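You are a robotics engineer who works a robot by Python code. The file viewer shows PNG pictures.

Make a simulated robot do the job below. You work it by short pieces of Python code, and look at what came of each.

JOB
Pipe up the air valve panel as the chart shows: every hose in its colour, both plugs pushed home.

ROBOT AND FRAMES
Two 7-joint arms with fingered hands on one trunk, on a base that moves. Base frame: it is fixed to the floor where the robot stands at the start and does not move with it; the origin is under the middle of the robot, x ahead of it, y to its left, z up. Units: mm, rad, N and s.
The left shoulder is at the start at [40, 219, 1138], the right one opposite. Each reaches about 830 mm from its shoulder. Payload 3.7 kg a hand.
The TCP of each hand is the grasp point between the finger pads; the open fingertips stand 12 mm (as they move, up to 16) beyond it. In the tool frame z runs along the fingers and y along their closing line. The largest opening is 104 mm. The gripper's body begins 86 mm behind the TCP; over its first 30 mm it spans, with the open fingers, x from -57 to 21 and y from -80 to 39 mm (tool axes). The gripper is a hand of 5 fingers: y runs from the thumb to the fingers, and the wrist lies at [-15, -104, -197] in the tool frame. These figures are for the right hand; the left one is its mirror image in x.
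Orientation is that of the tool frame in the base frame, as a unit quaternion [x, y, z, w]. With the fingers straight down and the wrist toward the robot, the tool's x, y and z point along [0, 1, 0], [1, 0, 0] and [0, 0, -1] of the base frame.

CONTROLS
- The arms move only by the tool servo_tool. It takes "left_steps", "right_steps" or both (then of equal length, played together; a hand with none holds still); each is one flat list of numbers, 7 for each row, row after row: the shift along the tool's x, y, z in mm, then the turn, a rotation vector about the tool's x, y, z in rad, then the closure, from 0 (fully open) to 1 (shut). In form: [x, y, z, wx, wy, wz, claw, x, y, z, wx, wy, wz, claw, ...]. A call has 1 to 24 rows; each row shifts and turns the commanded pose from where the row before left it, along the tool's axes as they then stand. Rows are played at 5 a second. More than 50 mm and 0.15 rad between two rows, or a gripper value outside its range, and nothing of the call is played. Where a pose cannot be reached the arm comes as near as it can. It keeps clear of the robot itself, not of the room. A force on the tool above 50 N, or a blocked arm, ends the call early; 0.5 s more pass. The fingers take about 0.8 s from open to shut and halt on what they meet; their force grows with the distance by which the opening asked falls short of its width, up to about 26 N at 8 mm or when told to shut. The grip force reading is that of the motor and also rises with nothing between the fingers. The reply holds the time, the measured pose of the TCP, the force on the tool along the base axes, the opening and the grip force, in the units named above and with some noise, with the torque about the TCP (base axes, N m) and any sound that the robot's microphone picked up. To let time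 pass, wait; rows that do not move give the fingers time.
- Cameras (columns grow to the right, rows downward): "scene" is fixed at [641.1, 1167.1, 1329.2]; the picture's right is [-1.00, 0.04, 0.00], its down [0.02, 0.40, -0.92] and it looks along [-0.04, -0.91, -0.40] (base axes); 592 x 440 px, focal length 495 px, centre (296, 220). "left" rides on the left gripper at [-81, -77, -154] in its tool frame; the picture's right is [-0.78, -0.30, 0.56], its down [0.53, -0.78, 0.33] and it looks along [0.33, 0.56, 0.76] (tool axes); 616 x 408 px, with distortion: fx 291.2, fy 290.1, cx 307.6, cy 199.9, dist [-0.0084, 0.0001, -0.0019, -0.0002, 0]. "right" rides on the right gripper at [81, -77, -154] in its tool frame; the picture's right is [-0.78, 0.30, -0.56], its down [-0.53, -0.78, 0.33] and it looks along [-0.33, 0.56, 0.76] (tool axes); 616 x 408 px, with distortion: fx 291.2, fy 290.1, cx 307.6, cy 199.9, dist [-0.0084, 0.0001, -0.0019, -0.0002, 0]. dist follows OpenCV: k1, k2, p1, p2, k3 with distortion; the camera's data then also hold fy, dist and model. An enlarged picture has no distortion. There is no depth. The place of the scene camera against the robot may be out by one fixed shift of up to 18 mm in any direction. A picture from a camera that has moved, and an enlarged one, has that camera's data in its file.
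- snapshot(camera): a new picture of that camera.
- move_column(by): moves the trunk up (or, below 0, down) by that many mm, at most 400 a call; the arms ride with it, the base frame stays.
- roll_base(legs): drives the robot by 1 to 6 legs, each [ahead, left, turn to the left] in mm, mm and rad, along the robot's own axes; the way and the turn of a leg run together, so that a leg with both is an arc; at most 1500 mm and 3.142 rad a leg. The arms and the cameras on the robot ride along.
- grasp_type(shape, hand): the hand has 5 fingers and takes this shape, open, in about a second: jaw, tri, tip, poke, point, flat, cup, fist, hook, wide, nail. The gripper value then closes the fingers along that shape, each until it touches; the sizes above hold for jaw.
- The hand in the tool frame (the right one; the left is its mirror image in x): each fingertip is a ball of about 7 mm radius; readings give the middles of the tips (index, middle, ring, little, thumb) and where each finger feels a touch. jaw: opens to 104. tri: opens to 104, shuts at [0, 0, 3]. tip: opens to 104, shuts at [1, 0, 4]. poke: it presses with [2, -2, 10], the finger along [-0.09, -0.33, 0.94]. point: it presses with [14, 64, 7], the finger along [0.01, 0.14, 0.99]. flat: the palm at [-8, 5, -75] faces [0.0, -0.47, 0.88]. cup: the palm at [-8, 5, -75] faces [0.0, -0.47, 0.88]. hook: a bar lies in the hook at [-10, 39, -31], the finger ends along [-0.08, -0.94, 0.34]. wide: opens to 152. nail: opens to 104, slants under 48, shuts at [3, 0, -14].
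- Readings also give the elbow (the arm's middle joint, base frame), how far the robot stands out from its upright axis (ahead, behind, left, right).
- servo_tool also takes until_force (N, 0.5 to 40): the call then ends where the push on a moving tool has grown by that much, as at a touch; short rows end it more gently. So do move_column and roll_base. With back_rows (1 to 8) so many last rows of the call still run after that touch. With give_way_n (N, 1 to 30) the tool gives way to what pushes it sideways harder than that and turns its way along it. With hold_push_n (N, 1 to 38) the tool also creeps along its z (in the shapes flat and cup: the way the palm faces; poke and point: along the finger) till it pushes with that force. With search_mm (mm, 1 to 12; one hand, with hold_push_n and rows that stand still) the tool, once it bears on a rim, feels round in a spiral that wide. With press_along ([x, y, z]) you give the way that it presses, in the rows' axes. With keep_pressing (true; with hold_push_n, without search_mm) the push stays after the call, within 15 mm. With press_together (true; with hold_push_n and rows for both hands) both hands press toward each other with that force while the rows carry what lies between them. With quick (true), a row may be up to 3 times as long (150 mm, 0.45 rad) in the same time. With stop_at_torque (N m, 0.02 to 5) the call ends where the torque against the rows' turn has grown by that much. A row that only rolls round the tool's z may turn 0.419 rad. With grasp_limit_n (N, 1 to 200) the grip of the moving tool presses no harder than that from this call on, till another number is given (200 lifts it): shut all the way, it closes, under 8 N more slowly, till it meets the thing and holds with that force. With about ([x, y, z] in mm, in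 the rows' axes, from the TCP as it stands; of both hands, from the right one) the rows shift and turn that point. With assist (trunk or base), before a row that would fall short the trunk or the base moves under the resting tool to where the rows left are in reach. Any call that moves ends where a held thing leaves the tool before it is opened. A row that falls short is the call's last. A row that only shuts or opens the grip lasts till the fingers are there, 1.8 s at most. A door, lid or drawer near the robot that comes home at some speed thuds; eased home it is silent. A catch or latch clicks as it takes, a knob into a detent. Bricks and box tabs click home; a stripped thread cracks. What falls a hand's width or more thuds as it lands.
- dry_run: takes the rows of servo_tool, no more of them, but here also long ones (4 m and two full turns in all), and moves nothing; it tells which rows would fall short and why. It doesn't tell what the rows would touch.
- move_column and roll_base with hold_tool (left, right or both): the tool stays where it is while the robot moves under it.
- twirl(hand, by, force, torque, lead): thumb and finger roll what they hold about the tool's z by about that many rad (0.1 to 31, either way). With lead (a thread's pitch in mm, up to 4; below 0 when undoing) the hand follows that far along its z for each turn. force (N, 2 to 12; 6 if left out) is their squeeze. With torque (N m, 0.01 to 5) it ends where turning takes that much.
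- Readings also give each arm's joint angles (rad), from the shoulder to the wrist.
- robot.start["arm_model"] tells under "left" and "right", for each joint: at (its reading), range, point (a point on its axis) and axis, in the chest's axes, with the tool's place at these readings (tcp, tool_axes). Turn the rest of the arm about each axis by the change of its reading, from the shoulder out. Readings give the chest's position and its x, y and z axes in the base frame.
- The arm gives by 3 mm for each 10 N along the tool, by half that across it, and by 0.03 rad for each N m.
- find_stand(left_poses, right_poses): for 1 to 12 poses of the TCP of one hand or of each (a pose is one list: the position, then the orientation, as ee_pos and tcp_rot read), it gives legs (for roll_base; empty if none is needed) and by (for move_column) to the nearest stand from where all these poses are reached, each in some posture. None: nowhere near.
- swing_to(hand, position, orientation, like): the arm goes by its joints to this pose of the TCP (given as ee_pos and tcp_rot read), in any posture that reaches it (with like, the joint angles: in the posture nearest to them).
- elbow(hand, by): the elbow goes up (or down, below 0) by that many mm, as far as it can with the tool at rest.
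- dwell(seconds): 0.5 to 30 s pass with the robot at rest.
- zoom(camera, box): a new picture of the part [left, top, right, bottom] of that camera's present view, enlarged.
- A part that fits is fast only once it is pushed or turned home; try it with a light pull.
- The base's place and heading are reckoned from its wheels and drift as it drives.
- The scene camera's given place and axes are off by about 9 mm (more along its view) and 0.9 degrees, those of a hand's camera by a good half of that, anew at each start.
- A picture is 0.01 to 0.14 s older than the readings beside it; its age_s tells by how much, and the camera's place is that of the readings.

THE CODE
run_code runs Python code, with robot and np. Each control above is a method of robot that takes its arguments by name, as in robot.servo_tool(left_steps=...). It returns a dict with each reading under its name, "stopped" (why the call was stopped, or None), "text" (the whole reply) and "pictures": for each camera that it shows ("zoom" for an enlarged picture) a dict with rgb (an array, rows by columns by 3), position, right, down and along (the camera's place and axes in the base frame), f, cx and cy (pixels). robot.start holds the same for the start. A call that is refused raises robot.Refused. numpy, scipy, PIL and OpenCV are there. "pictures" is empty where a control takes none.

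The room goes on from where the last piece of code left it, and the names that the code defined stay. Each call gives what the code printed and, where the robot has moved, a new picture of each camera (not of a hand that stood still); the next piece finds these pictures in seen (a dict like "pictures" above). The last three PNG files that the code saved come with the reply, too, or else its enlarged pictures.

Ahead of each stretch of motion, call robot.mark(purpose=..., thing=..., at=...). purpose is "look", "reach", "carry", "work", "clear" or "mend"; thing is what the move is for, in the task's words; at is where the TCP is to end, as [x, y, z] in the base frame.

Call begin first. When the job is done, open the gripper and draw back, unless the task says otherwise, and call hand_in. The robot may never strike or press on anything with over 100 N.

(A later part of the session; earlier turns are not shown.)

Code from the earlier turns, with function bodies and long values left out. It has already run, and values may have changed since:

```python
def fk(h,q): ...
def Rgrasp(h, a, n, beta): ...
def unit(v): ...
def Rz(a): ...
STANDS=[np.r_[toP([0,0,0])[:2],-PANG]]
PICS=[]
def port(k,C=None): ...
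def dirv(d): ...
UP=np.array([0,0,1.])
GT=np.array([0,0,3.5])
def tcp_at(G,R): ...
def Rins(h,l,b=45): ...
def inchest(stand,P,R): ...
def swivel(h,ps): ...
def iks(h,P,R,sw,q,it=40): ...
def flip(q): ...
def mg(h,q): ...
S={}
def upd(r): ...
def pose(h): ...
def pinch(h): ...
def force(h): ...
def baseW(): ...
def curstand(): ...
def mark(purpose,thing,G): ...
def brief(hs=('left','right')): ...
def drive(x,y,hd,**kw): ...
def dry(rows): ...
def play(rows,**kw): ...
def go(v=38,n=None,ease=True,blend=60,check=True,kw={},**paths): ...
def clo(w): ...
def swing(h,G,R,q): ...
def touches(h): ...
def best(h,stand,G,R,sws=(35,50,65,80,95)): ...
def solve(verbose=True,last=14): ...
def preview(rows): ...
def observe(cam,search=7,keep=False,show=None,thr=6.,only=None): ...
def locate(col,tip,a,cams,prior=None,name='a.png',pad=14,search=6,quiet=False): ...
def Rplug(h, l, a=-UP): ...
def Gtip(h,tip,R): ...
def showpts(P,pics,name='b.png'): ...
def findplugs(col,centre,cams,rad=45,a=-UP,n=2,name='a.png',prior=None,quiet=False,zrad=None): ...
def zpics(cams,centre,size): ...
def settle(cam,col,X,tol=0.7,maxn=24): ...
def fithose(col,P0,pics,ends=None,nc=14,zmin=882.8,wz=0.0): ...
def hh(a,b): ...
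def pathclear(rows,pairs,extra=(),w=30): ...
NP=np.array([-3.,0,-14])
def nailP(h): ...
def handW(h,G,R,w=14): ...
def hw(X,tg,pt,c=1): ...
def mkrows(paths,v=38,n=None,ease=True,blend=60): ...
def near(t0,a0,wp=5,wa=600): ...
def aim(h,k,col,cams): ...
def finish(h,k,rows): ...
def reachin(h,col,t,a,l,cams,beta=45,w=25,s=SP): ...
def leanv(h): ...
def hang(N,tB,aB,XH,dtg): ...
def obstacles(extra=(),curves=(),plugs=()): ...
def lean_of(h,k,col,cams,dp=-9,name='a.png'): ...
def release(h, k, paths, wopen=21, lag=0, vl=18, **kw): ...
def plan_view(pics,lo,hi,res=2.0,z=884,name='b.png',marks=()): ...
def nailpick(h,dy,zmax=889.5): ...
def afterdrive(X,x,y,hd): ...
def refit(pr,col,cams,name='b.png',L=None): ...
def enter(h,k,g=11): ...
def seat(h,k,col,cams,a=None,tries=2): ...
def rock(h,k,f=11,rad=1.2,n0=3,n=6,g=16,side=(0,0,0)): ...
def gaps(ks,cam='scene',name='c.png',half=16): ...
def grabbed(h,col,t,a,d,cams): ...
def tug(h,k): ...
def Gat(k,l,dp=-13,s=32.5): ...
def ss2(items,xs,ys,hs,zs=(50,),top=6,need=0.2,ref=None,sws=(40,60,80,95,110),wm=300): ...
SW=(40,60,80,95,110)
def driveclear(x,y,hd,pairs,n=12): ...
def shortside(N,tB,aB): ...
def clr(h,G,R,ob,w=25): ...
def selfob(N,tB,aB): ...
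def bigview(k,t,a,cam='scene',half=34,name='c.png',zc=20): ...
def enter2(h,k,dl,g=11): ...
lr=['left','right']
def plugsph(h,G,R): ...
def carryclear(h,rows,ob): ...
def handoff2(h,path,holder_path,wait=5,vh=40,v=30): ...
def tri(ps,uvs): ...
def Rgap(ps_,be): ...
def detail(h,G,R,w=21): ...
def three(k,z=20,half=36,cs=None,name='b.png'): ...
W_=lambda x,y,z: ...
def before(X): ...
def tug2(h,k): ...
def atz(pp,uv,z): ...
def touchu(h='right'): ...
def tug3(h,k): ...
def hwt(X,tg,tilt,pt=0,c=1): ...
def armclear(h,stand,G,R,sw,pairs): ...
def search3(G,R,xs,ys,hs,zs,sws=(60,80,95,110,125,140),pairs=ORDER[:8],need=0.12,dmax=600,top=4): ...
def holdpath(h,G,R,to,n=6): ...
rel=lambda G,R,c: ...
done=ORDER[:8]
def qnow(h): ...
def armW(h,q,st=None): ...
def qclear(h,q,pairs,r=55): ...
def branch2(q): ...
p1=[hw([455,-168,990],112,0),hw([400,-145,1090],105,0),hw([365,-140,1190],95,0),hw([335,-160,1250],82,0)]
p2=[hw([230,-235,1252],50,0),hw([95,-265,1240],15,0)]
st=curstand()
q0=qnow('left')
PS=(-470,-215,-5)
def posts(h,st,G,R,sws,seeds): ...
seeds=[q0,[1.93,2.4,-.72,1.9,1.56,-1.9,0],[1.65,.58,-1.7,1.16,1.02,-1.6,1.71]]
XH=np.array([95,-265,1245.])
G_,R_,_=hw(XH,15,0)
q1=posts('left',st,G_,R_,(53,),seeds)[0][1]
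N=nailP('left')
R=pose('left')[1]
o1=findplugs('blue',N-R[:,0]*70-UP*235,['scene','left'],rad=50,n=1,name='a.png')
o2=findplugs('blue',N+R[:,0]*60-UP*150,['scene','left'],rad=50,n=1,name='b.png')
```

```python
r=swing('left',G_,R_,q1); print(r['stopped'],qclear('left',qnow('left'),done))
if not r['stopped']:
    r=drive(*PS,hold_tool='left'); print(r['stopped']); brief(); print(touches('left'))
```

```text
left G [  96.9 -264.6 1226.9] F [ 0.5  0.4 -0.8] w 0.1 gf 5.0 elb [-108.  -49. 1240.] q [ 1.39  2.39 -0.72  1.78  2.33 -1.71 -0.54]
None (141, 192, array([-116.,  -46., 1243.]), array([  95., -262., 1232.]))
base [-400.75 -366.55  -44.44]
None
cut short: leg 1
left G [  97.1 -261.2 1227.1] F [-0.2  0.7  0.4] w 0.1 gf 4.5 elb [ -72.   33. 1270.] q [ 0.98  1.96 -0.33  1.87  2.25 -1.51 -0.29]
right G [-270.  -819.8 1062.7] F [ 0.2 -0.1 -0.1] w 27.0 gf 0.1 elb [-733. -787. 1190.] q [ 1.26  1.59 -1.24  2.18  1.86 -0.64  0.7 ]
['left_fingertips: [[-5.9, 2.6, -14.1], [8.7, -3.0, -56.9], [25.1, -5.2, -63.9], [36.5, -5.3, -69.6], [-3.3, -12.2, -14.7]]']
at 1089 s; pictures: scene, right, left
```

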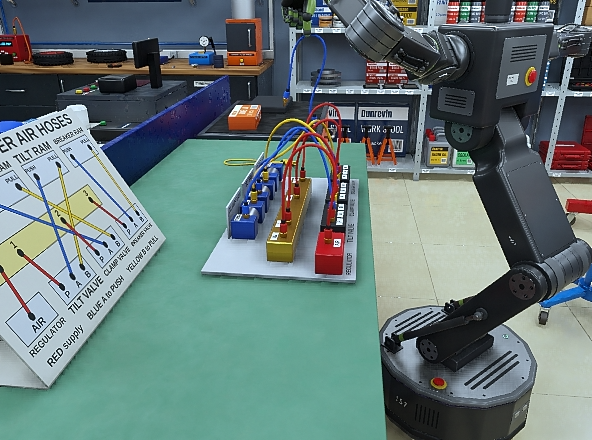

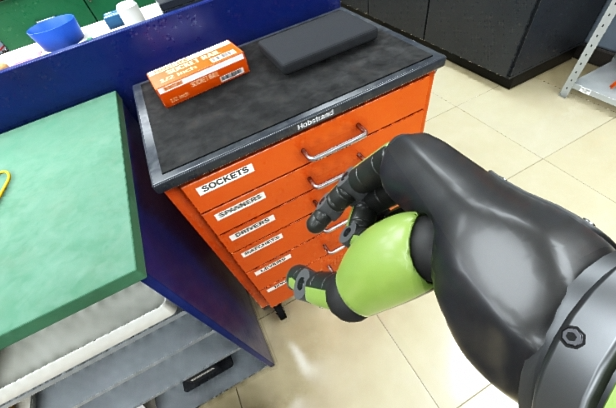

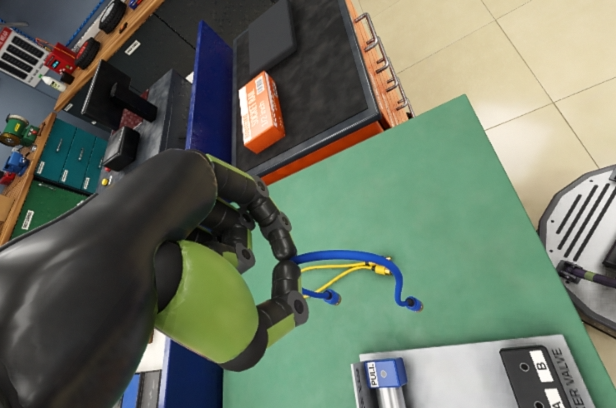

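```python
print('\n'.join(l for l in r['text'].split('\n') if 'fingertips' not in l and 'chest' not in l)[:1800])
st=curstand(); q0=qnow('left'); print(np.degrees(swivel('left',fk('left',q0)[2])))
for sw,q in posts('left',st,pinch('left'),pose('left')[1],(35,40,45,50,55,60),seeds): print(sw,q.round(2),'m %.2f'%mg('left',q),qclear('left',q,done))
hp=holdpath('left',pinch('left'),pose('left')[1],PS); print(dry(mkrows({'left':hp},n=16)))
```

```text
t: 1088.9
left_ee_pos: [584.9, -190.7, 1230.6]
left_tcp_rot: [0.999, 0.033, -0.001, 0.0]
left_ft_force: [-0.1, 0.7, 0.4]
left_torque: [0.0, 0.02, 0.03]
left_grip_width: 0.1
left_finger_force: 4.5
left_shape: nail
left_joint angles: [0.983, 1.958, -0.333, 1.874, 2.246, -1.508, -0.288]
left_elbow: [479.2, 131.7, 1269.5]
right_ee_pos: [109.5, -664.1, 1065.2]
right_tcp_rot: [0.878, 0.283, 0.367, -0.118]
right_ft_force: [0.2, -0.1, -0.1]
right_torque: [0.02, -0.02, 0.03]
right_grip_width: 27.0
right_finger_force: 0.1
right_shape: tip
right_joint angles: [1.258, 1.592, -1.239, 2.18, 1.864, -0.635, 0.696]
right_elbow: [-335.4, -536.5, 1190.4]
trunk travel left (down, up): [-425.0, 47.0]
robot x, y, heading: [76.0, -192.3, -0.981]
stands out: [455.0, 327.0, 582.0, 602.0]
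cut short: leg 1
73.20049088483549
40 [ 0.09  1.48  0.95  1.87  1.95 -1.93 -0.05] m 0.08 (45, 191, array([  14.,  -20., 1178.]), array([  97., -261., 1231.]))
45 [ 2.38  1.64 -1.41  1.87  1.99 -1.86 -0.08] m 0.15 (53, 191, array([   2.,   -8., 1189.]), array([  97., -261., 1231.]))
45 [-0.76  1.5   1.74  1.87  1.99 -1.86 -0.08] m 0.15 (53, 191, array([   2.,   -8., 1189.]), array([  97., -261., 1231.]))
50 [ 1.69  1.68 -0.77  1.87  2.03 -1.8  -0.11] m 0.21 (63, 191, array([ -11.,    3., 1201.]), array([  97., -261., 1231.]))
55 [ 1.38  1.73 -0.52  1.87  2.07 -1.73 -0.14] m 0.28 (73, 191, array([ -24.,   12., 1213.]), array([  97., -261., 1231.]))
60 [ 1.22  1.79 -0.42  1.87  2.12 -1.67 -0.18] m 0.34 (86, 191, array([ -37.,   20., 1227.]), array([  97., -261., 1231.]))
every row is in reach
at 1092 s; pictures: scene
```

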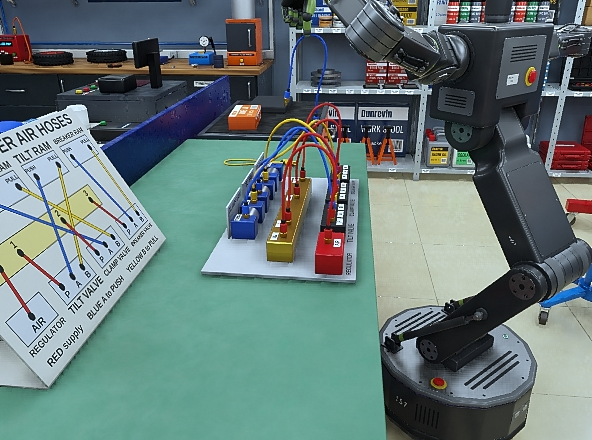

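```python
r=upd(robot.elbow(hand='left',by=-72)); brief(['left']); print(qclear('left',qnow('left'),done))
r=drive(*PS,hold_tool='left'); print(r['stopped']); brief(); print(touches('left'))
```

```text
left G [  97.5 -261.1 1227. ] F [-0.4 -0.1 -1.2] w 0.1 gf 5.0 elb [  -9.    1. 1199.] q [ 1.65  1.67 -0.72  1.87  2.03 -1.8  -0.1 ]
(62, 192, array([  -9.,    1., 1199.]), array([  96., -263., 1231.]))
base [-469.32 -219.85   -3.41]
None
left G [  97.7 -250.5 1227.8] F [-0.6  0.4 -0.9] w 0.1 gf 5.3 elb [-116.   14. 1272.] q [ 1.82  0.16 -1.05  0.86  1.68 -1.56 -0.41]
right G [ -75.3 -477.1 1063.1] F [1.  0.5 0.2] w 27.0 gf 0.0 elb [-449. -755. 1189.] q [ 1.23  1.59 -1.2   2.19  1.86 -0.64  0.7 ]
['left_fingertips: [[-5.9, 2.6, -14.1], [8.7, -3.0, -56.9], [25.1, -5.2, -63.9], [36.5, -5.3, -69.6], [-3.3, -12.2, -14.7]]']
at 1103 s; pictures: scene, right, left
```

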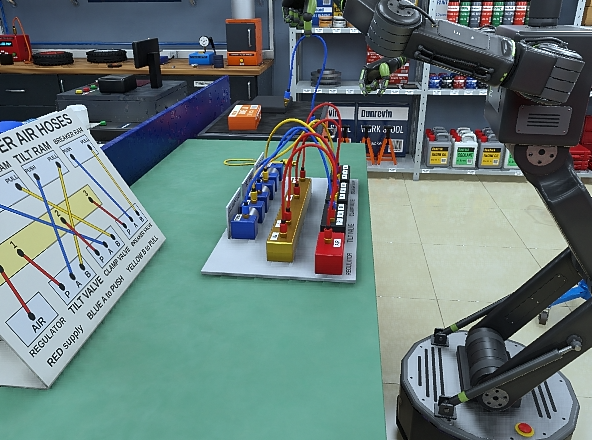

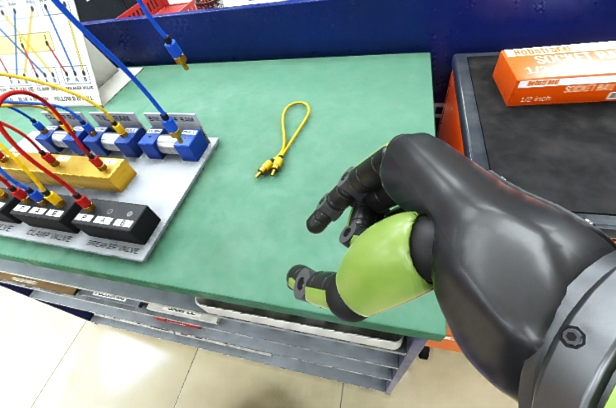

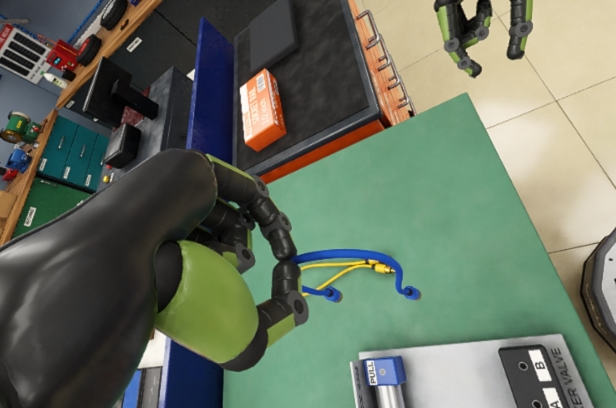

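```python
def restand(cs,search=16):
    n0_=len(PICS)
    for c in cs: observe(c,search,True,thr=5)
    solve(False); del PICS[n0_:]
    for c in cs: observe(c,6,True,thr=4.5)
    solve(False); print('base',baseW(),STANDS[-1]*[1,1,57.3])
    n0_=len(PICS)
    for c in cs: print(observe(c,4,False,thr=4.5))
    del PICS[n0_:]
# first guess: the hold kept the hand in place, so most of the change is heading drift
b=baseW(); dth=np.radians(-1.2); s=STANDS[-1]; c_=np.r_[b[:2],0]; o_=Rz(dth)@(np.r_[s[:2],0]-c_)+c_; STANDS[-1]=np.array([o_[0],o_[1],s[2]+dth])
restand(['left','right'],12)
N=nailP('left'); R=pose('left')[1]; print(N)
(tA,aA,_),=findplugs('blue',N+R@np.array([-45,0,217]),['right','left'],rad=45,n=1,name='a.png'); (tB,aB,_),=findplugs('blue',N+R@np.array([52,10,148]),['right','left'],rad=40,n=1,name='b.png')
```

```text
left ports 2 offset [-1.41  0.11] spread [0.19 0.85]
right ports 4 offset [-1.46  1.57] spread [0.63 1.5 ]
left ports 2 offset [0.57 0.29] spread [0.13 0.12]
right ports 4 offset [0.98 1.55] spread [0.45 0.44]
base [-467.8  -213.39   -5.27] [-512.   -185.88    9.91]
left ports 2 offset [0.46 0.2 ] spread [0.14 0.11]
{'BB': array([0.32, 0.32, 0.  ]), 'Bpull': array([0.6 , 0.09, 0.  ])}
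right ports 4 offset [0.86 1.44] spread [0.48 0.47]
{'BA': array([0.36, 1.1 , 0.  ]), 'BB': array([0.45, 0.99, 0.  ]), 'Bpush': array([1.28, 2.12, 0.  ]), 'Bpull': array([1.42, 1.78, 0.  ])}
[  94.99 -263.27 1245.3 ]
G [  75.  -255.3 1033.5] tip [  74.4 -254.7 1002.5] a [-0.02  0.02 -1.  ] scores [473, 294] coarse 3.29
G [ 144.8 -262.7 1096.6] tip [ 151.1 -262.6 1066.3] a [ 0.2   0.   -0.98] scores [405, 308] coarse 2.31
at 1109 s; pictures: z.png, a.png, b.png
```

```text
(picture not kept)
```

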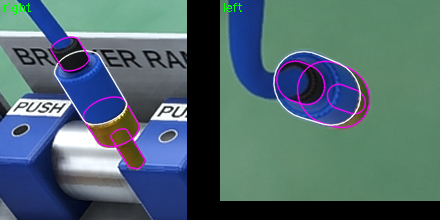

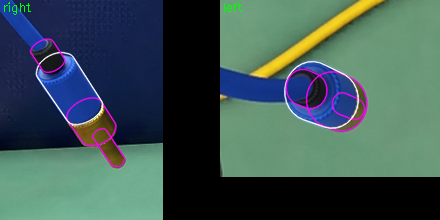

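```python
ob=selfob(N,tB,aB); Gp=tA-aA*32.5
for l in (255,262,270,278):
    R_=Rgrasp('right',aA,dirv(l),np.radians(44)); print(l,clr('right',Gp,R_,ob),clr('right',Gp-R_[:,2]*38,R_,ob),best('right',curstand(),Gp,R_,SW),hh(handW('right',Gp,R_),handW('left',pinch('left'),pose('left')[1])))
l=268; R_=Rgrasp('right',aA,dirv(l),np.radians(44)); back=unit(-R_[:,2]+dirv(l)*0.8)
rows=mkrows({'right':[(Gp+back*110+[-25,0,0],R_,clo(25)),(Gp+back*38,R_,clo(25))]},v=32); print(dry(rows),pathclear(rows,done),min(min(clr('right',G,R,ob)) for G,R in preview(rows)['right']))
```

```text
255 [52, 37, 120] [59, 51, 153] (0.62, 80) 88
262 [47, 32, 120] [52, 46, 155] (0.68, 80) 86
270 [41, 27, 121] [45, 38, 157] (0.76, 80) 83
278 [35, 22, 123] [37, 31, 159] (0.86, 80) 78
every row is in reach {'right': [('plug', ((198, 'BP'), 10)), ('hose', ((182, 'BP'), 10)), ('panel', (152, 10))]} 48
at 1109 s; pictures: scene
```

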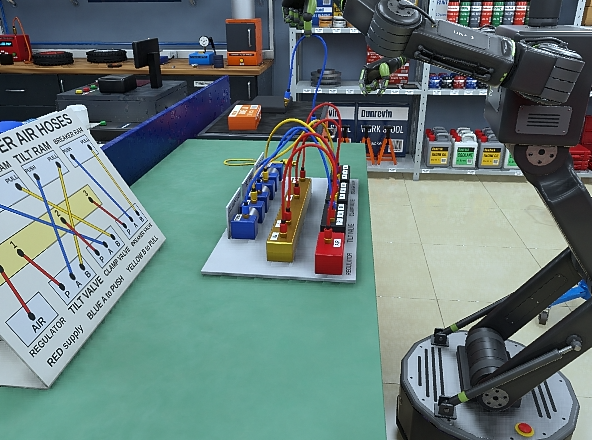

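```python
col='blue'; mark('reach','blue hose plug for BA',Gp)
play(rows); brief(['right'])
settle('right',col,tA-aA*25); t,a=locate(col,tA,aA,lr,search=8,prior=near(tA,aA,0.02,100))
```

```text
right joints allow a turn about the tool's z of: [2.443, -2.443]
right G [  75.2 -288.4 1052.6] F [ 0.7  0.3 -0.3] w 27.0 gf 0.0 elb [-226. -654. 1138.] q [ 1.34  0.74 -1.26  1.79  1.22 -0.81  1.3 ]
settle [0.1 0.1]
tip [  74.2 -258.1 1003.6] a [-0.01  0.01 -1.  ] G [  74.4 -258.4 1034.6] az 118 scores [355, 374]
at 1113 s; pictures: scene, right, a.png
```

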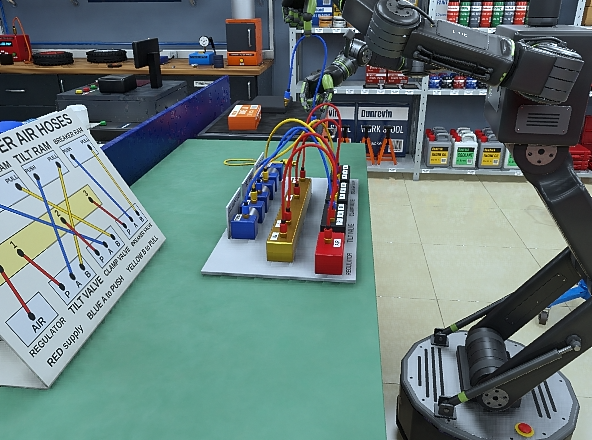

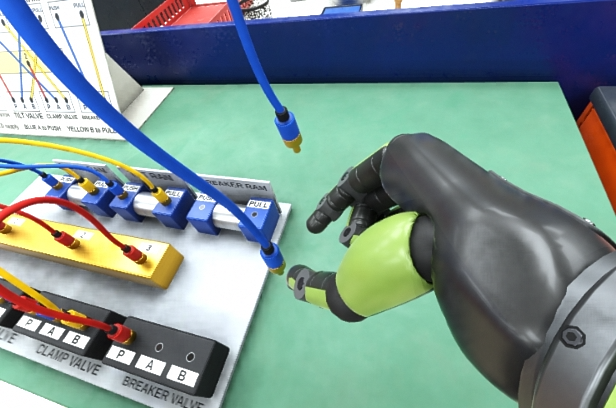

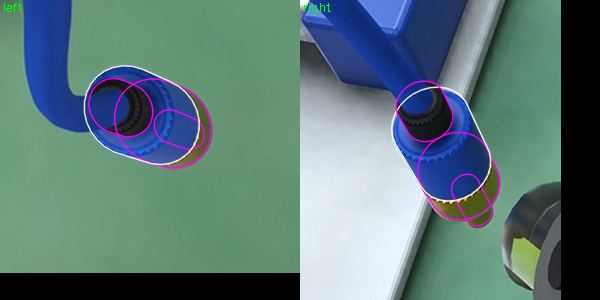

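```python
t,a,d=reachin('right',col,t,a,l,lr,s=32.5,beta=44)
```

```text
right joints allow a turn about the tool's z of: [1.571, -0.349]
right G [  74.6 -258.5 1033.4] F [-0.3 -0.2  0.3] w 27.0 gf 0.0 elb [-211. -638. 1132.] q [ 1.34  0.67 -1.31  1.79  1.1  -0.81  1.41]
tip [  75.1 -257.5 1001.6] a [-0.    0.01 -1.  ] G [  75.2 -257.9 1032.6] az 106 scores [323, 297]
stereo offsets lateral 0.6 y 0.6 along -0.7
right offset lateral 1.0 y 1.2 along 2.3 a [-0.01  0.   -1.  ] score 315
['right_fingertips: [[0.2, 19.9, 3.4], [-8.3, -2.7, -47.3], [-25.3, -7.0, -56.6], [-36.5, -9.2, -61.1], [-0.6, -19.9, 3.2]]']
d [0.6 1.4 0.5]
at 1114 s; pictures: scene, right, b.png, a.png
```

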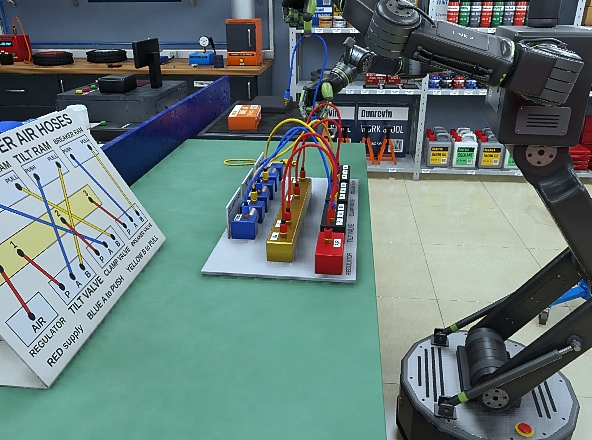

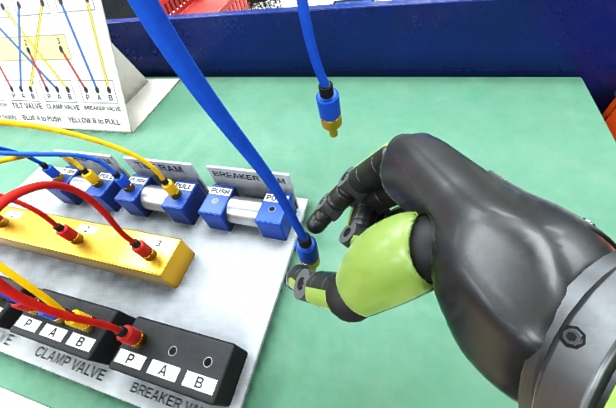

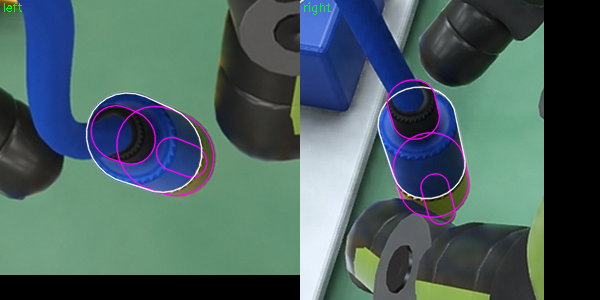

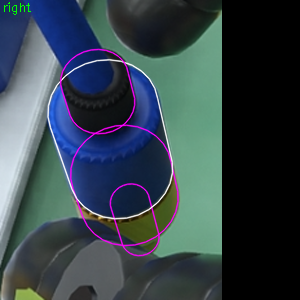

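```python
ok=grabbed('right',col,t,a,d*[1,1,0.3],lr); print(ok,touchu(),S['right_finger_force'],S['right_grip_width'],touches('right'))
```

```text
right joints allow a turn about the tool's z of: [1.571, -0.349]
right G [  75.1 -257.9 1033.4] F [ 0.5  0.2 -0.2] w 13.0 gf 10.6 elb [-209. -633. 1132.] q [ 1.34  0.67 -1.31  1.79  1.1  -0.81  1.41]
['right_fingertips: [[2.2, 11.7, 3.2], [-7.8, -3.8, -56.0], [-25.4, -7.6, -63.1], [-36.1, -7.0, -68.2], [-0.3, -12.0, 2.2]]', 'right_touch: [[1.2, 8.3, 2.7], -, -, -, [0.7, -6.2, 3.2]]']
tip [  76.  -257.9 1001.8] a [ 0.    0.01 -1.  ] G [  75.9 -258.4 1032.8] az 85 scores [253, 174]
right in hand: tip [-22.1   1.2  26.1] a [-0.69  0.01  0.72] beta 43.6 s 31.6 axis off [-0.3  0.8 -0.3]
True 2.76 10.6 13.0 ['right_fingertips: [[2.2, 11.7, 3.2], [-7.8, -3.8, -56.0], [-25.4, -7.6, -63.1], [-36.1, -7.0, -68.2], [-0.3, -12.0, 2.2]]', 'right_touch: [[1.2, 8.3, 2.7], -, -, -, [0.7, -6.2, 3.2]]']
at 1116 s; pictures: scene, right, b.png
```

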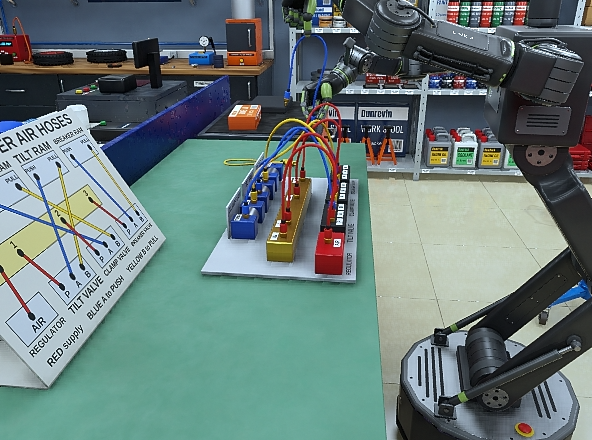

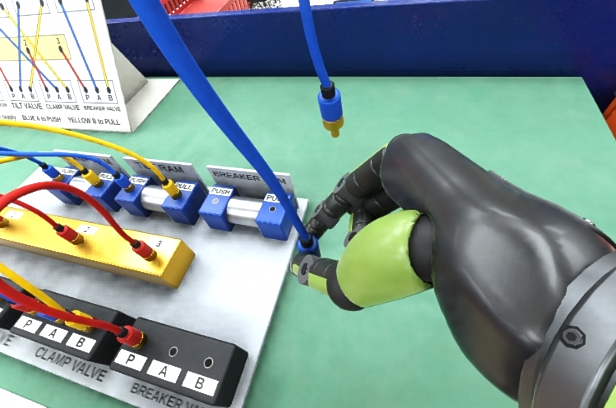

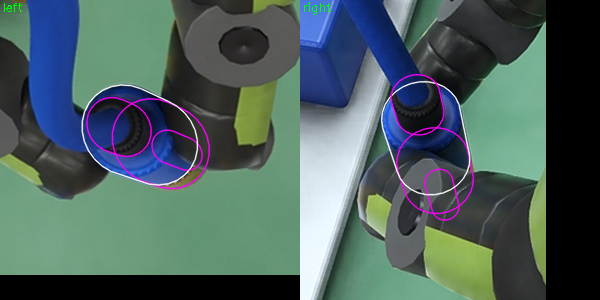

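```python
k='BA'; Rn=Rplug('right',272); Gh=Gtip('right',port(k)+UP*6,Rn); G0=pinch('right')
pth=dict(right=[(Gh+[12,-40,32],Rn,1),(Gh+[0,-3,12],Rn,1),(Gh,Rn,1)],left=[hw([42,-185,1203],15,0),hw([30,-148,1178],15,0),hw([30,-145,1166],15,0)])
rows=mkrows(pth,v=20); print(len(rows['right']),dry(rows),pathclear(rows,done,w=14)); pv=preview(rows)
print([round(float(np.linalg.norm((Gl+Rl@(NP-GT))-(Gr+UP*14.5)))) for (Gl,Rl),(Gr,Rr) in zip(pv['left'],pv['right'])])
if dry(rows).startswith('every'):
    mark('carry','blue hose plug to BA',Gh); play(rows,grasp_limit_n=11); brief(); print(touchu(),touches('left'))
    aim('right',k,col,lr); three(k)
```

```text
11 every row is in reach {'right': [('plug', ((25, 'BP'), 10)), ('hose', ((27, 'BP'), 10)), ('panel', (32, 10))], 'left': [('plug', ((177, 'BP'), 10)), ('hose', ((61, 'BP'), 10)), ('panel', (228, 10))], 'hands': (85, 0)}
[198, 197, 195, 193, 192, 190, 188, 187, 186, 186, 186]
left joints allow a turn about the tool's z of: [1.396, -3.316] | right joints allow a turn about the tool's z of: [1.571, -3.84]
left G [  29.9 -143.9 1148.4] F [-0.1  0.5  0.2] w 0.1 gf 11.0 elb [-132.  158. 1192.] q [ 1.53  0.65 -0.96  1.59  1.72 -1.53 -0.25]
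right G [  -2.8 -133.   966.7] F [-0.   0.2  0. ] w 12.9 gf 11.3 elb [-182. -566. 1069.] q [ 1.16  0.41 -1.38  1.92  0.62 -0.95  1.77]
2.33 ['left_fingertips: [[-4.4, 2.9, -14.2], [8.5, -1.9, -58.3], [25.5, -5.2, -66.1], [36.9, -6.2, -69.4], [-3.3, -12.2, -14.7]]']
left ports 2 offset [-0.48  0.11] spread [0.11 0.06]
right ports 2 offset [-1.58  0.29] spread [0.05 0.28]
[] tip-port [-2.33  0.89  4.83] a [-0.04  0.   -1.  ] scores [152, 171]
right in hand: tip [-22.    0.9  25. ] a [-0.68 -0.03  0.73] beta 43.2 s 30.7 axis off [-1.   1.7 -0.9]
at 1123 s; pictures: scene, right, left, z.png, a.png, b.png
```

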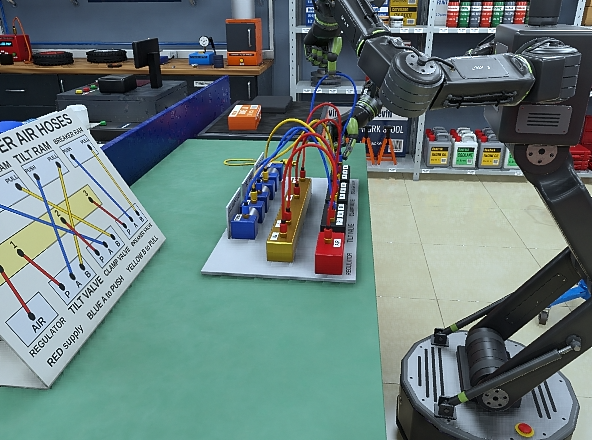

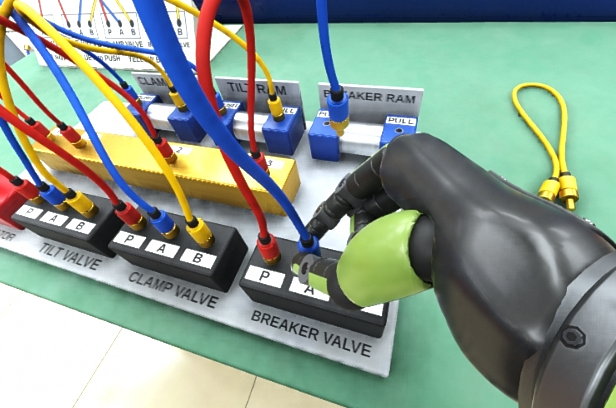

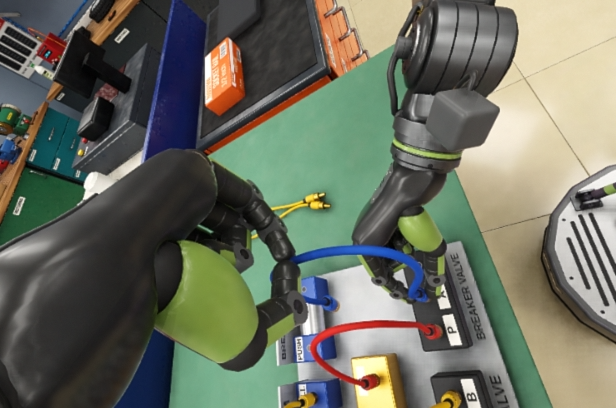

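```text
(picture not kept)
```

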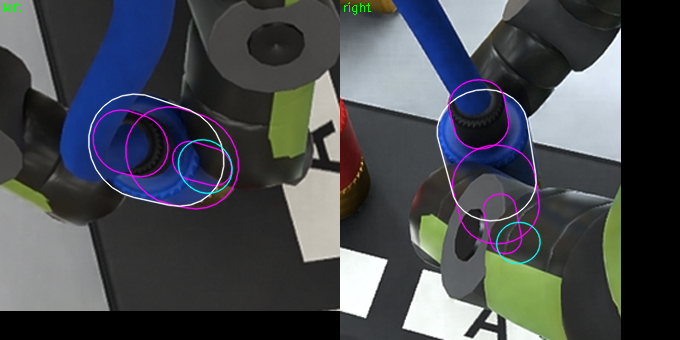

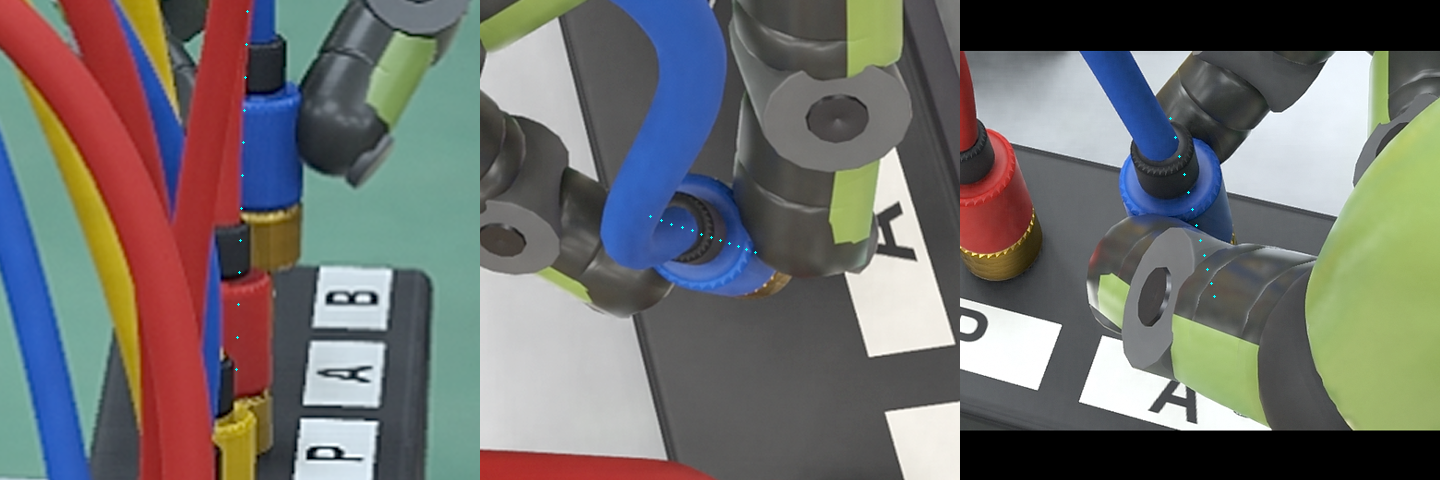

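```python
mark('work','blue hose plug into BA',port(k)+UP*20)
enter('right',k,g=12); three(k); print(touchu())
```

```text
enter False [ 0.6 -0.7 -3.5] [-0.9 -0.5  4. ] w 11.9 gf 11.7 right_touch: [[1.7, 8.3, 3.5], -, -, -, [2.0, -5.7, 3.0]]
3.61
at 1124 s; pictures: scene, right, b.png
```

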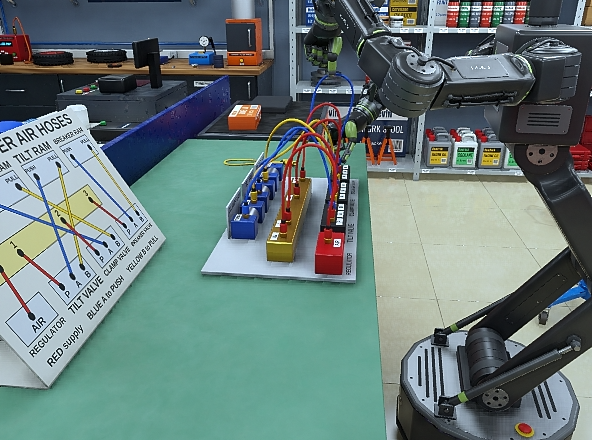

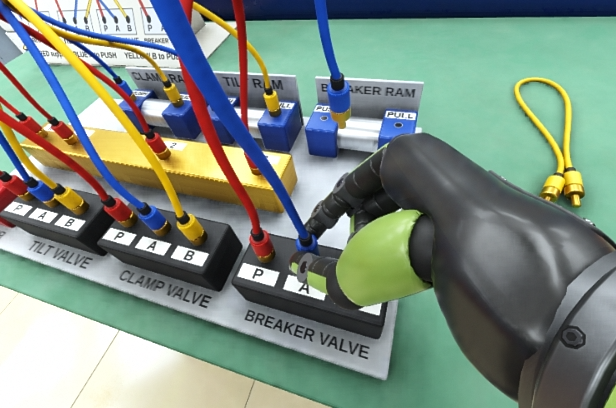

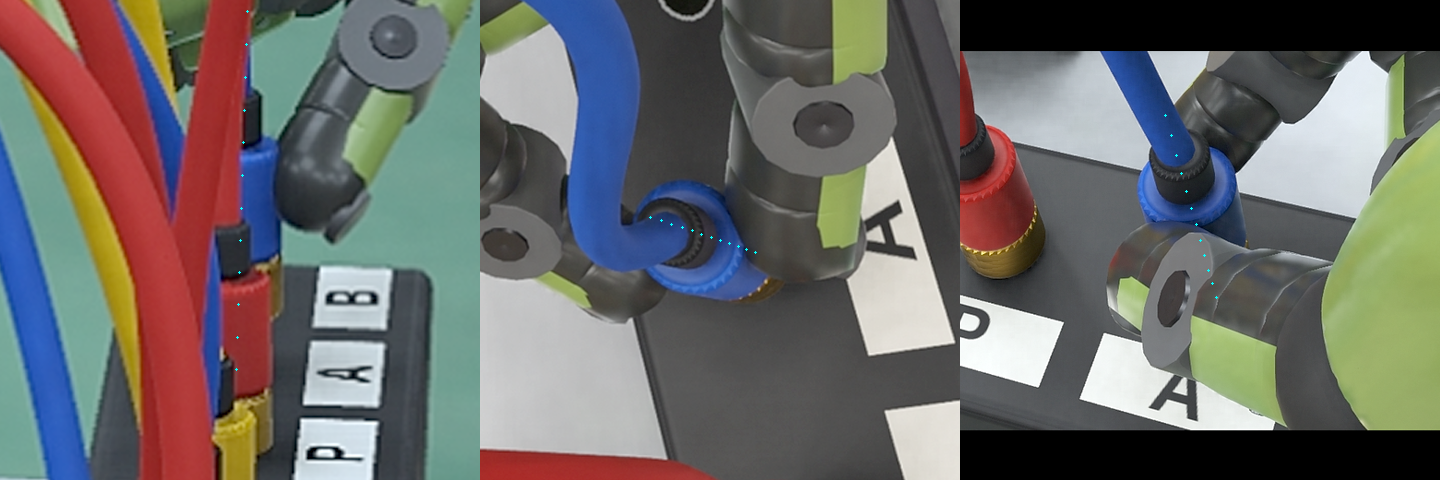

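```python
ok=rock('right',k,f=13,g=17,side=(-0.8,-0.3,0),n0=4,n=6,rad=0.9); print(ok,touchu(),force('left').round(1)); three(k,z=14)
```

```text
rock None [-0.5 -0.7 17.2] [1.8 0.6 9.2] ['heard: snap'] w 11.3 gf 17.0 right_touch: [[2.5, 8.4, 3.4], -, -, -, [2.6, -6.3, 2.1]]
True 3.75 [ 0.4  0.1 -0.8]
at 1127 s; pictures: scene, right, b.png
```

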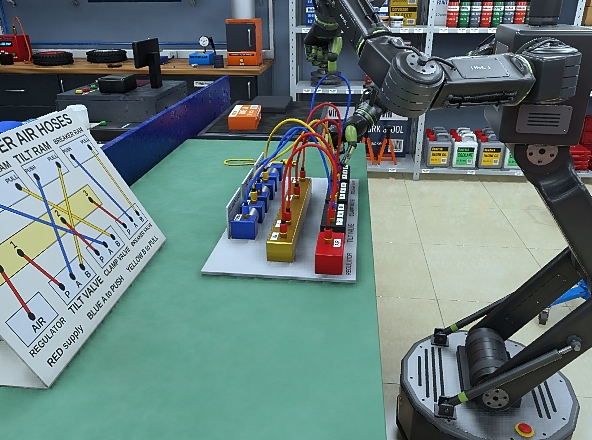

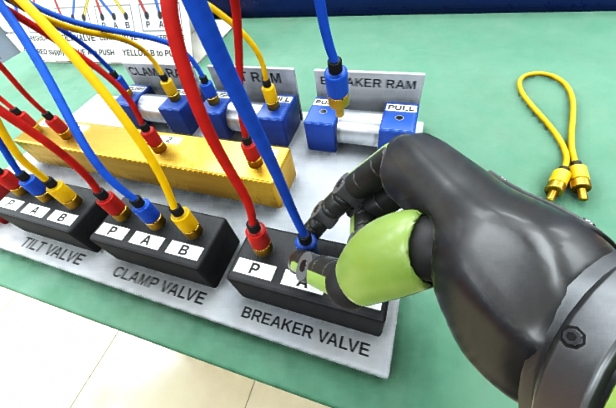

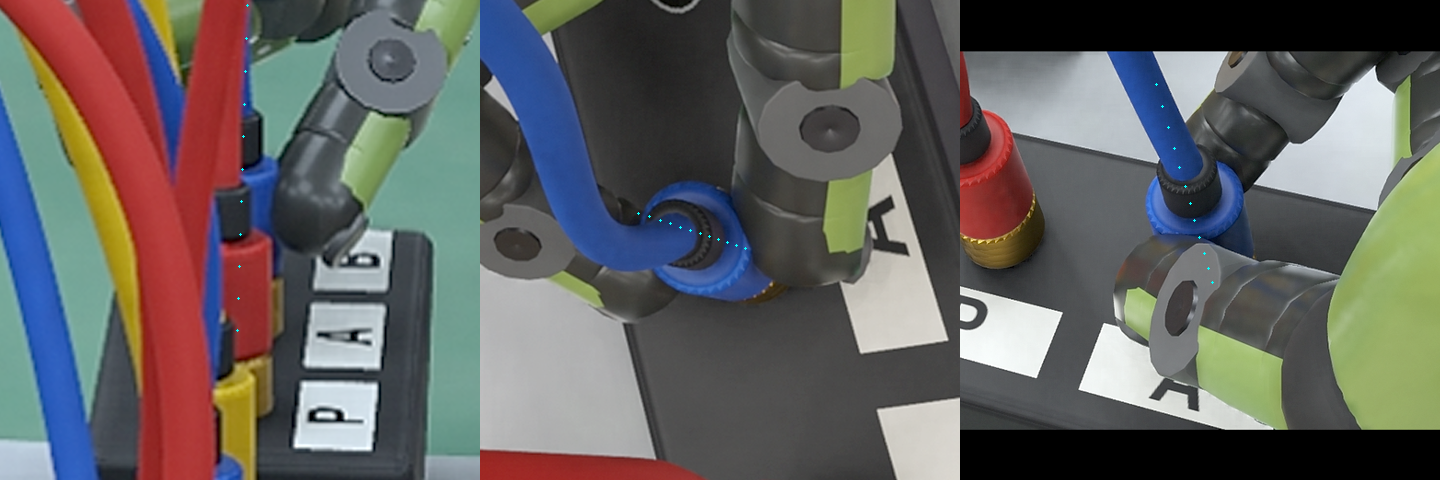

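```python
tug3('right',k)
N=nailP('left'); R=pose('left')[1]
(tB,aB,_),=findplugs('blue',N+R@np.array([52,5,148]),['right','left'],rad=30,n=1,name='b.png')
XH=np.array([78,-152,1158.]); print('taut check',np.linalg.norm(XH-port('BA')-UP*33))
G2,a2=hang(N,tB,aB,XH,0); print(G2,a2)
longside=[port('BA')+UP*33,port('BA')+[2,-2,80],port('BA')+[12,-6,150],XH-[30,5,15],XH]
ob=obstacles(extra=['BA'],curves=[]); ob_l=obstacles(curves=[longside],plugs=[(port('BA')-UP*13,-UP)])
for l in (255,262,270):
    R_=Rgrasp('right',a2,dirv(l),np.radians(44)); print(l,clr('right',G2,R_,ob_l),best('right',curstand(),G2,R_,SW),hh(handW('right',G2,R_),handW('left',*hw(XH,15,0)[:2])))
```

```text
pull [-0.6  2.1 20.7] [-0.4 -1.4 -2.8] []
G [  82.1 -137.3 1019.1] tip [  89.2 -136.5  988.9] a [ 0.23  0.03 -0.97] scores [438, 100] coarse 3.09
taut check 209.6826769664211
[ 130.63 -144.9  1013.58] [ 0.23  0.03 -0.97]
255 [28, 93, 71] (0.7, 80) 50
262 [32, 95, 71] (0.72, 80) 47
270 [37, 97, 71] (0.73, 80) 43
at 1129 s; pictures: scene, right, b.png
```

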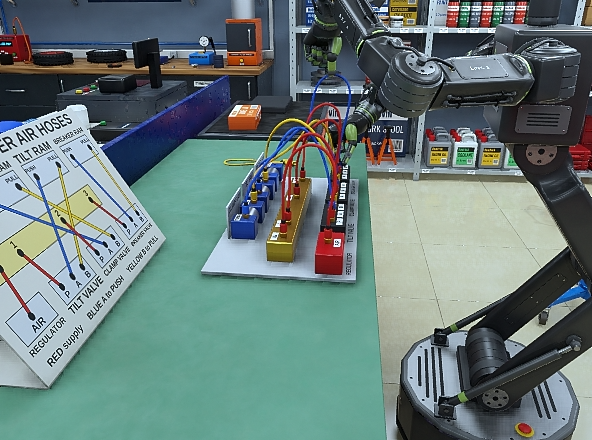

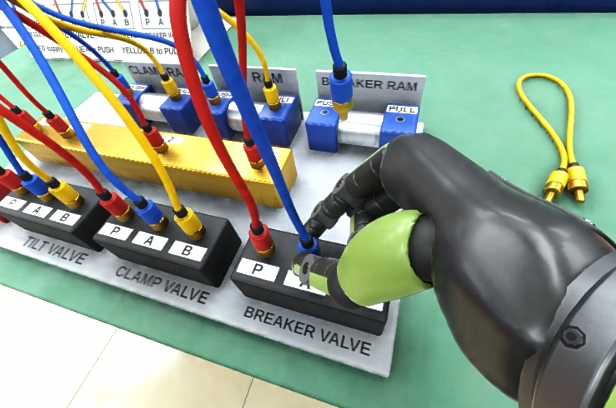

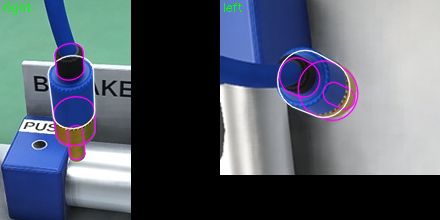

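```python
l=265; R2=Rgrasp('right',a2,dirv(l),np.radians(44)); back=unit(-R2[:,2]+dirv(l)*0.8); G0=pinch('right'); R0=pose('right')[1]
pr=[(G0-R0[:,2]*34+[0,-10,0],R0,clo(21)),(np.array([70,-205,1010.]),Rins('right',268),clo(25)),(G2+back*42,R2,clo(25))]
rows=release('right','BA',dict(right=pr,left=[hw(XH,15,0)]),lag=3,vl=9,v=26)
pv=preview(rows); 
print([min(clr('right',Gr,Rr,selfob(Gl+Rl@(NP-GT),tB+(Gl-pinch('left')),aB))[:2]) for (Gl,Rl),(Gr,Rr) in zip(pv['left'],pv['right'])])
if rows is not None:
    mark('reach','blue hose plug for breaker ram push',G2); finish('right','BA',rows)
    settle('right',col,G2); (t,a,_),=findplugs(col,G2,['right','left'],rad=25,n=1,a=a2,name='b.png'); gaps(['BA','BP'],'right')
```

```text
14 every row is in reach {'right': [('plug', ((1, 'BA'), 0)), ('hose', ((30, 'BP'), 0)), ('panel', (15, 0))], 'left': [('plug', ((173, 'BA'), 0)), ('hose', ((59, 'BP'), 6)), ('panel', (225, 12))], 'hands': (58, 10)}
[41, 41, 42, 48, 52, 50, 50, 49, 44, 36, 32, 29, 30, 30]
left joints allow a turn about the tool's z of: [1.047, -3.142] | right joints allow a turn about the tool's z of: [2.443, -2.094]
right G [ 122.1 -183.  1030.5] F [-0.3  0.1  0.2] w 24.0 gf 0.1 elb [-181. -574. 1088.] q [ 1.22  0.43 -1.27  1.67  0.59 -0.73  1.61]
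left G [  78.4 -151.1 1140.2] F [ 0.7 -0.8 -0.4] w 0.1 gf 11.1 elb [-118.  131. 1190.] q [ 1.55  0.55 -0.98  1.37  1.68 -1.53 -0.38]
settle [0.  0.4]
G [ 129.  -143.7 1012.1] tip [ 136.  -143.   981.9] a [ 0.23  0.02 -0.97] scores [355, 269] coarse 2.81
at 1135 s; pictures: scene, right, left, b.png, c.png
```

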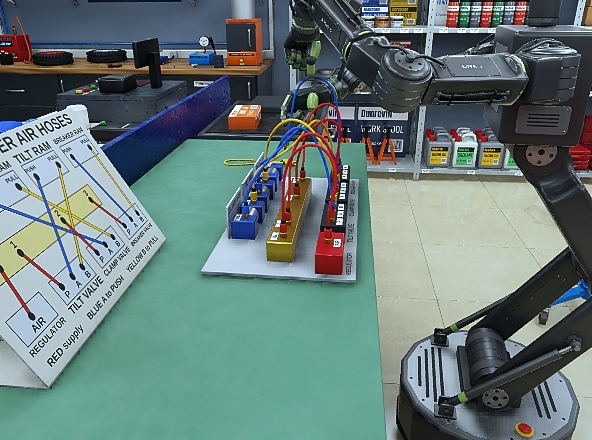

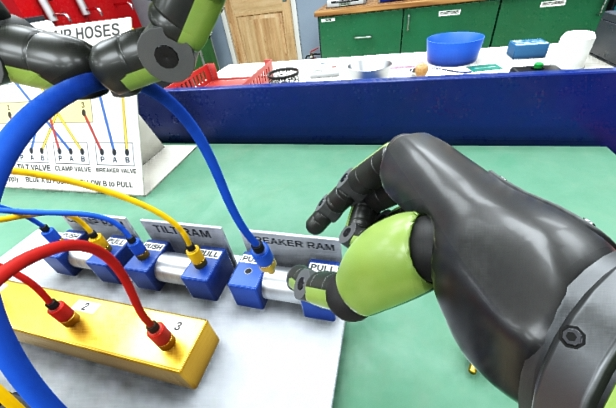

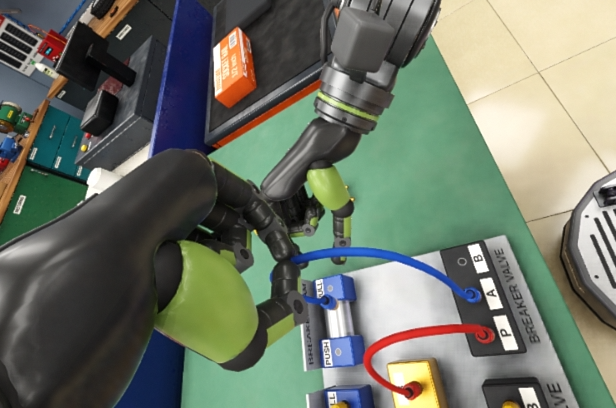

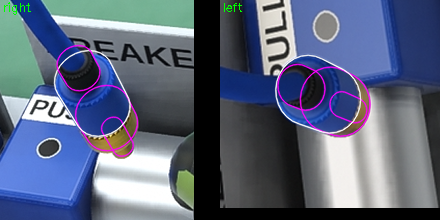

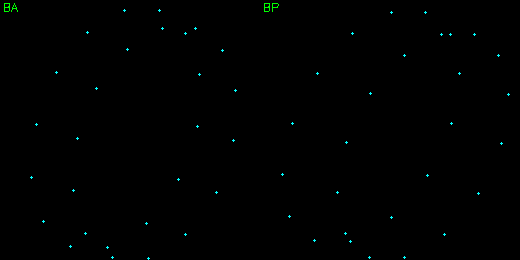

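```python
N=nailP('left'); P0=np.array([port('BA')+UP*33,port('BA')+[-2,-2,90],port('BA')+[5,-8,160],port('BA')+[30,-14,210],N])
pics=zpics(['left','scene','right'],P0.mean(0),260); Pl=fithose('blue',P0,pics,(P0[0],P0[-1]),nc=8); showpts(Pl,pics); print(Pl[::4].round())
ob_l=obstacles(curves=[Pl]); 
for l in (258,265,272):
    R_=Rgrasp('right',a,dirv(l),np.radians(44)); G_=t-a*32.5; print(l,clr('right',G_,R_,ob_l),hh(handW('right',G_,R_),handW('left',pinch('left'),pose('left')[1])),(tcp_at(G_,R_)+R_@[81,-77,-154]).round())
```

```text
length 233
[[  -0. -135.  964.]
 [   2. -131.  992.]
 [   5. -133. 1020.]
 [   6. -136. 1048.]
 [   7. -138. 1076.]
 [  12. -142. 1104.]
 [  22. -147. 1129.]
 [  41. -147. 1150.]
 [  68. -150. 1158.]]
258 [27, 92, 72] 48 [   7. -182. 1159.]
265 [33, 94, 72] 44 [  12. -192. 1160.]
272 [40, 95, 72] 40 [  17. -201. 1161.]
at 1135 s; pictures: b.png
```

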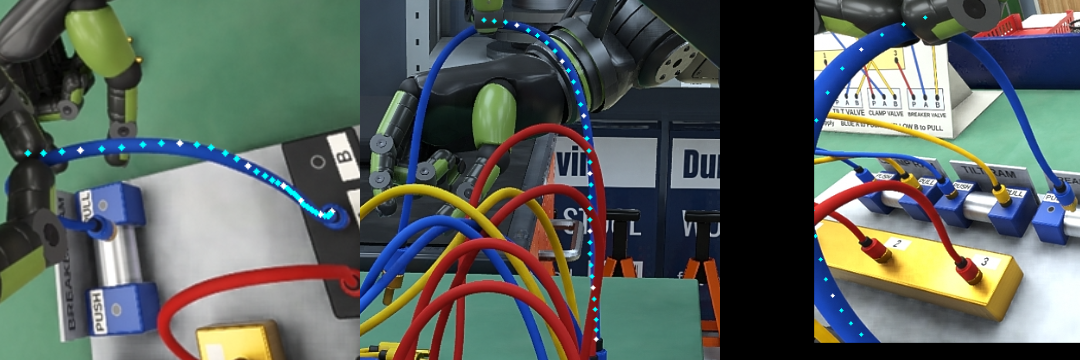

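```python
l=267; t,a,d=reachin('right',col,t,a,l,lr,s=32.5,beta=44)
```

```text
right joints allow a turn about the tool's z of: [1.222, -1.92]
right G [ 128.3 -144.6 1014.1] F [0.  0.3 0.3] w 24.0 gf 0.1 elb [-165. -542. 1087.] q [ 1.21  0.32 -1.31  1.56  0.56 -0.7   1.61]
tip [ 135.9 -142.9  981.2] a [ 0.23  0.03 -0.97] G [ 128.8 -143.7 1011.4] az 6 scores [282, 243]
stereo offsets lateral 0.8 y -0.2 along 1.3
right offset lateral 0.7 y -0.6 along 2.6 a [ 0.23  0.03 -0.97] score 267
['right_fingertips: [[-0.5, 18.5, 3.6], [-8.8, -3.5, -47.2], [-24.7, -7.1, -55.7], [-37.0, -7.7, -62.7], [-0.7, -19.2, 3.4]]']
d [ 0.   1.4 -0.9]
at 1137 s; pictures: scene, right, b.png, a.png
```

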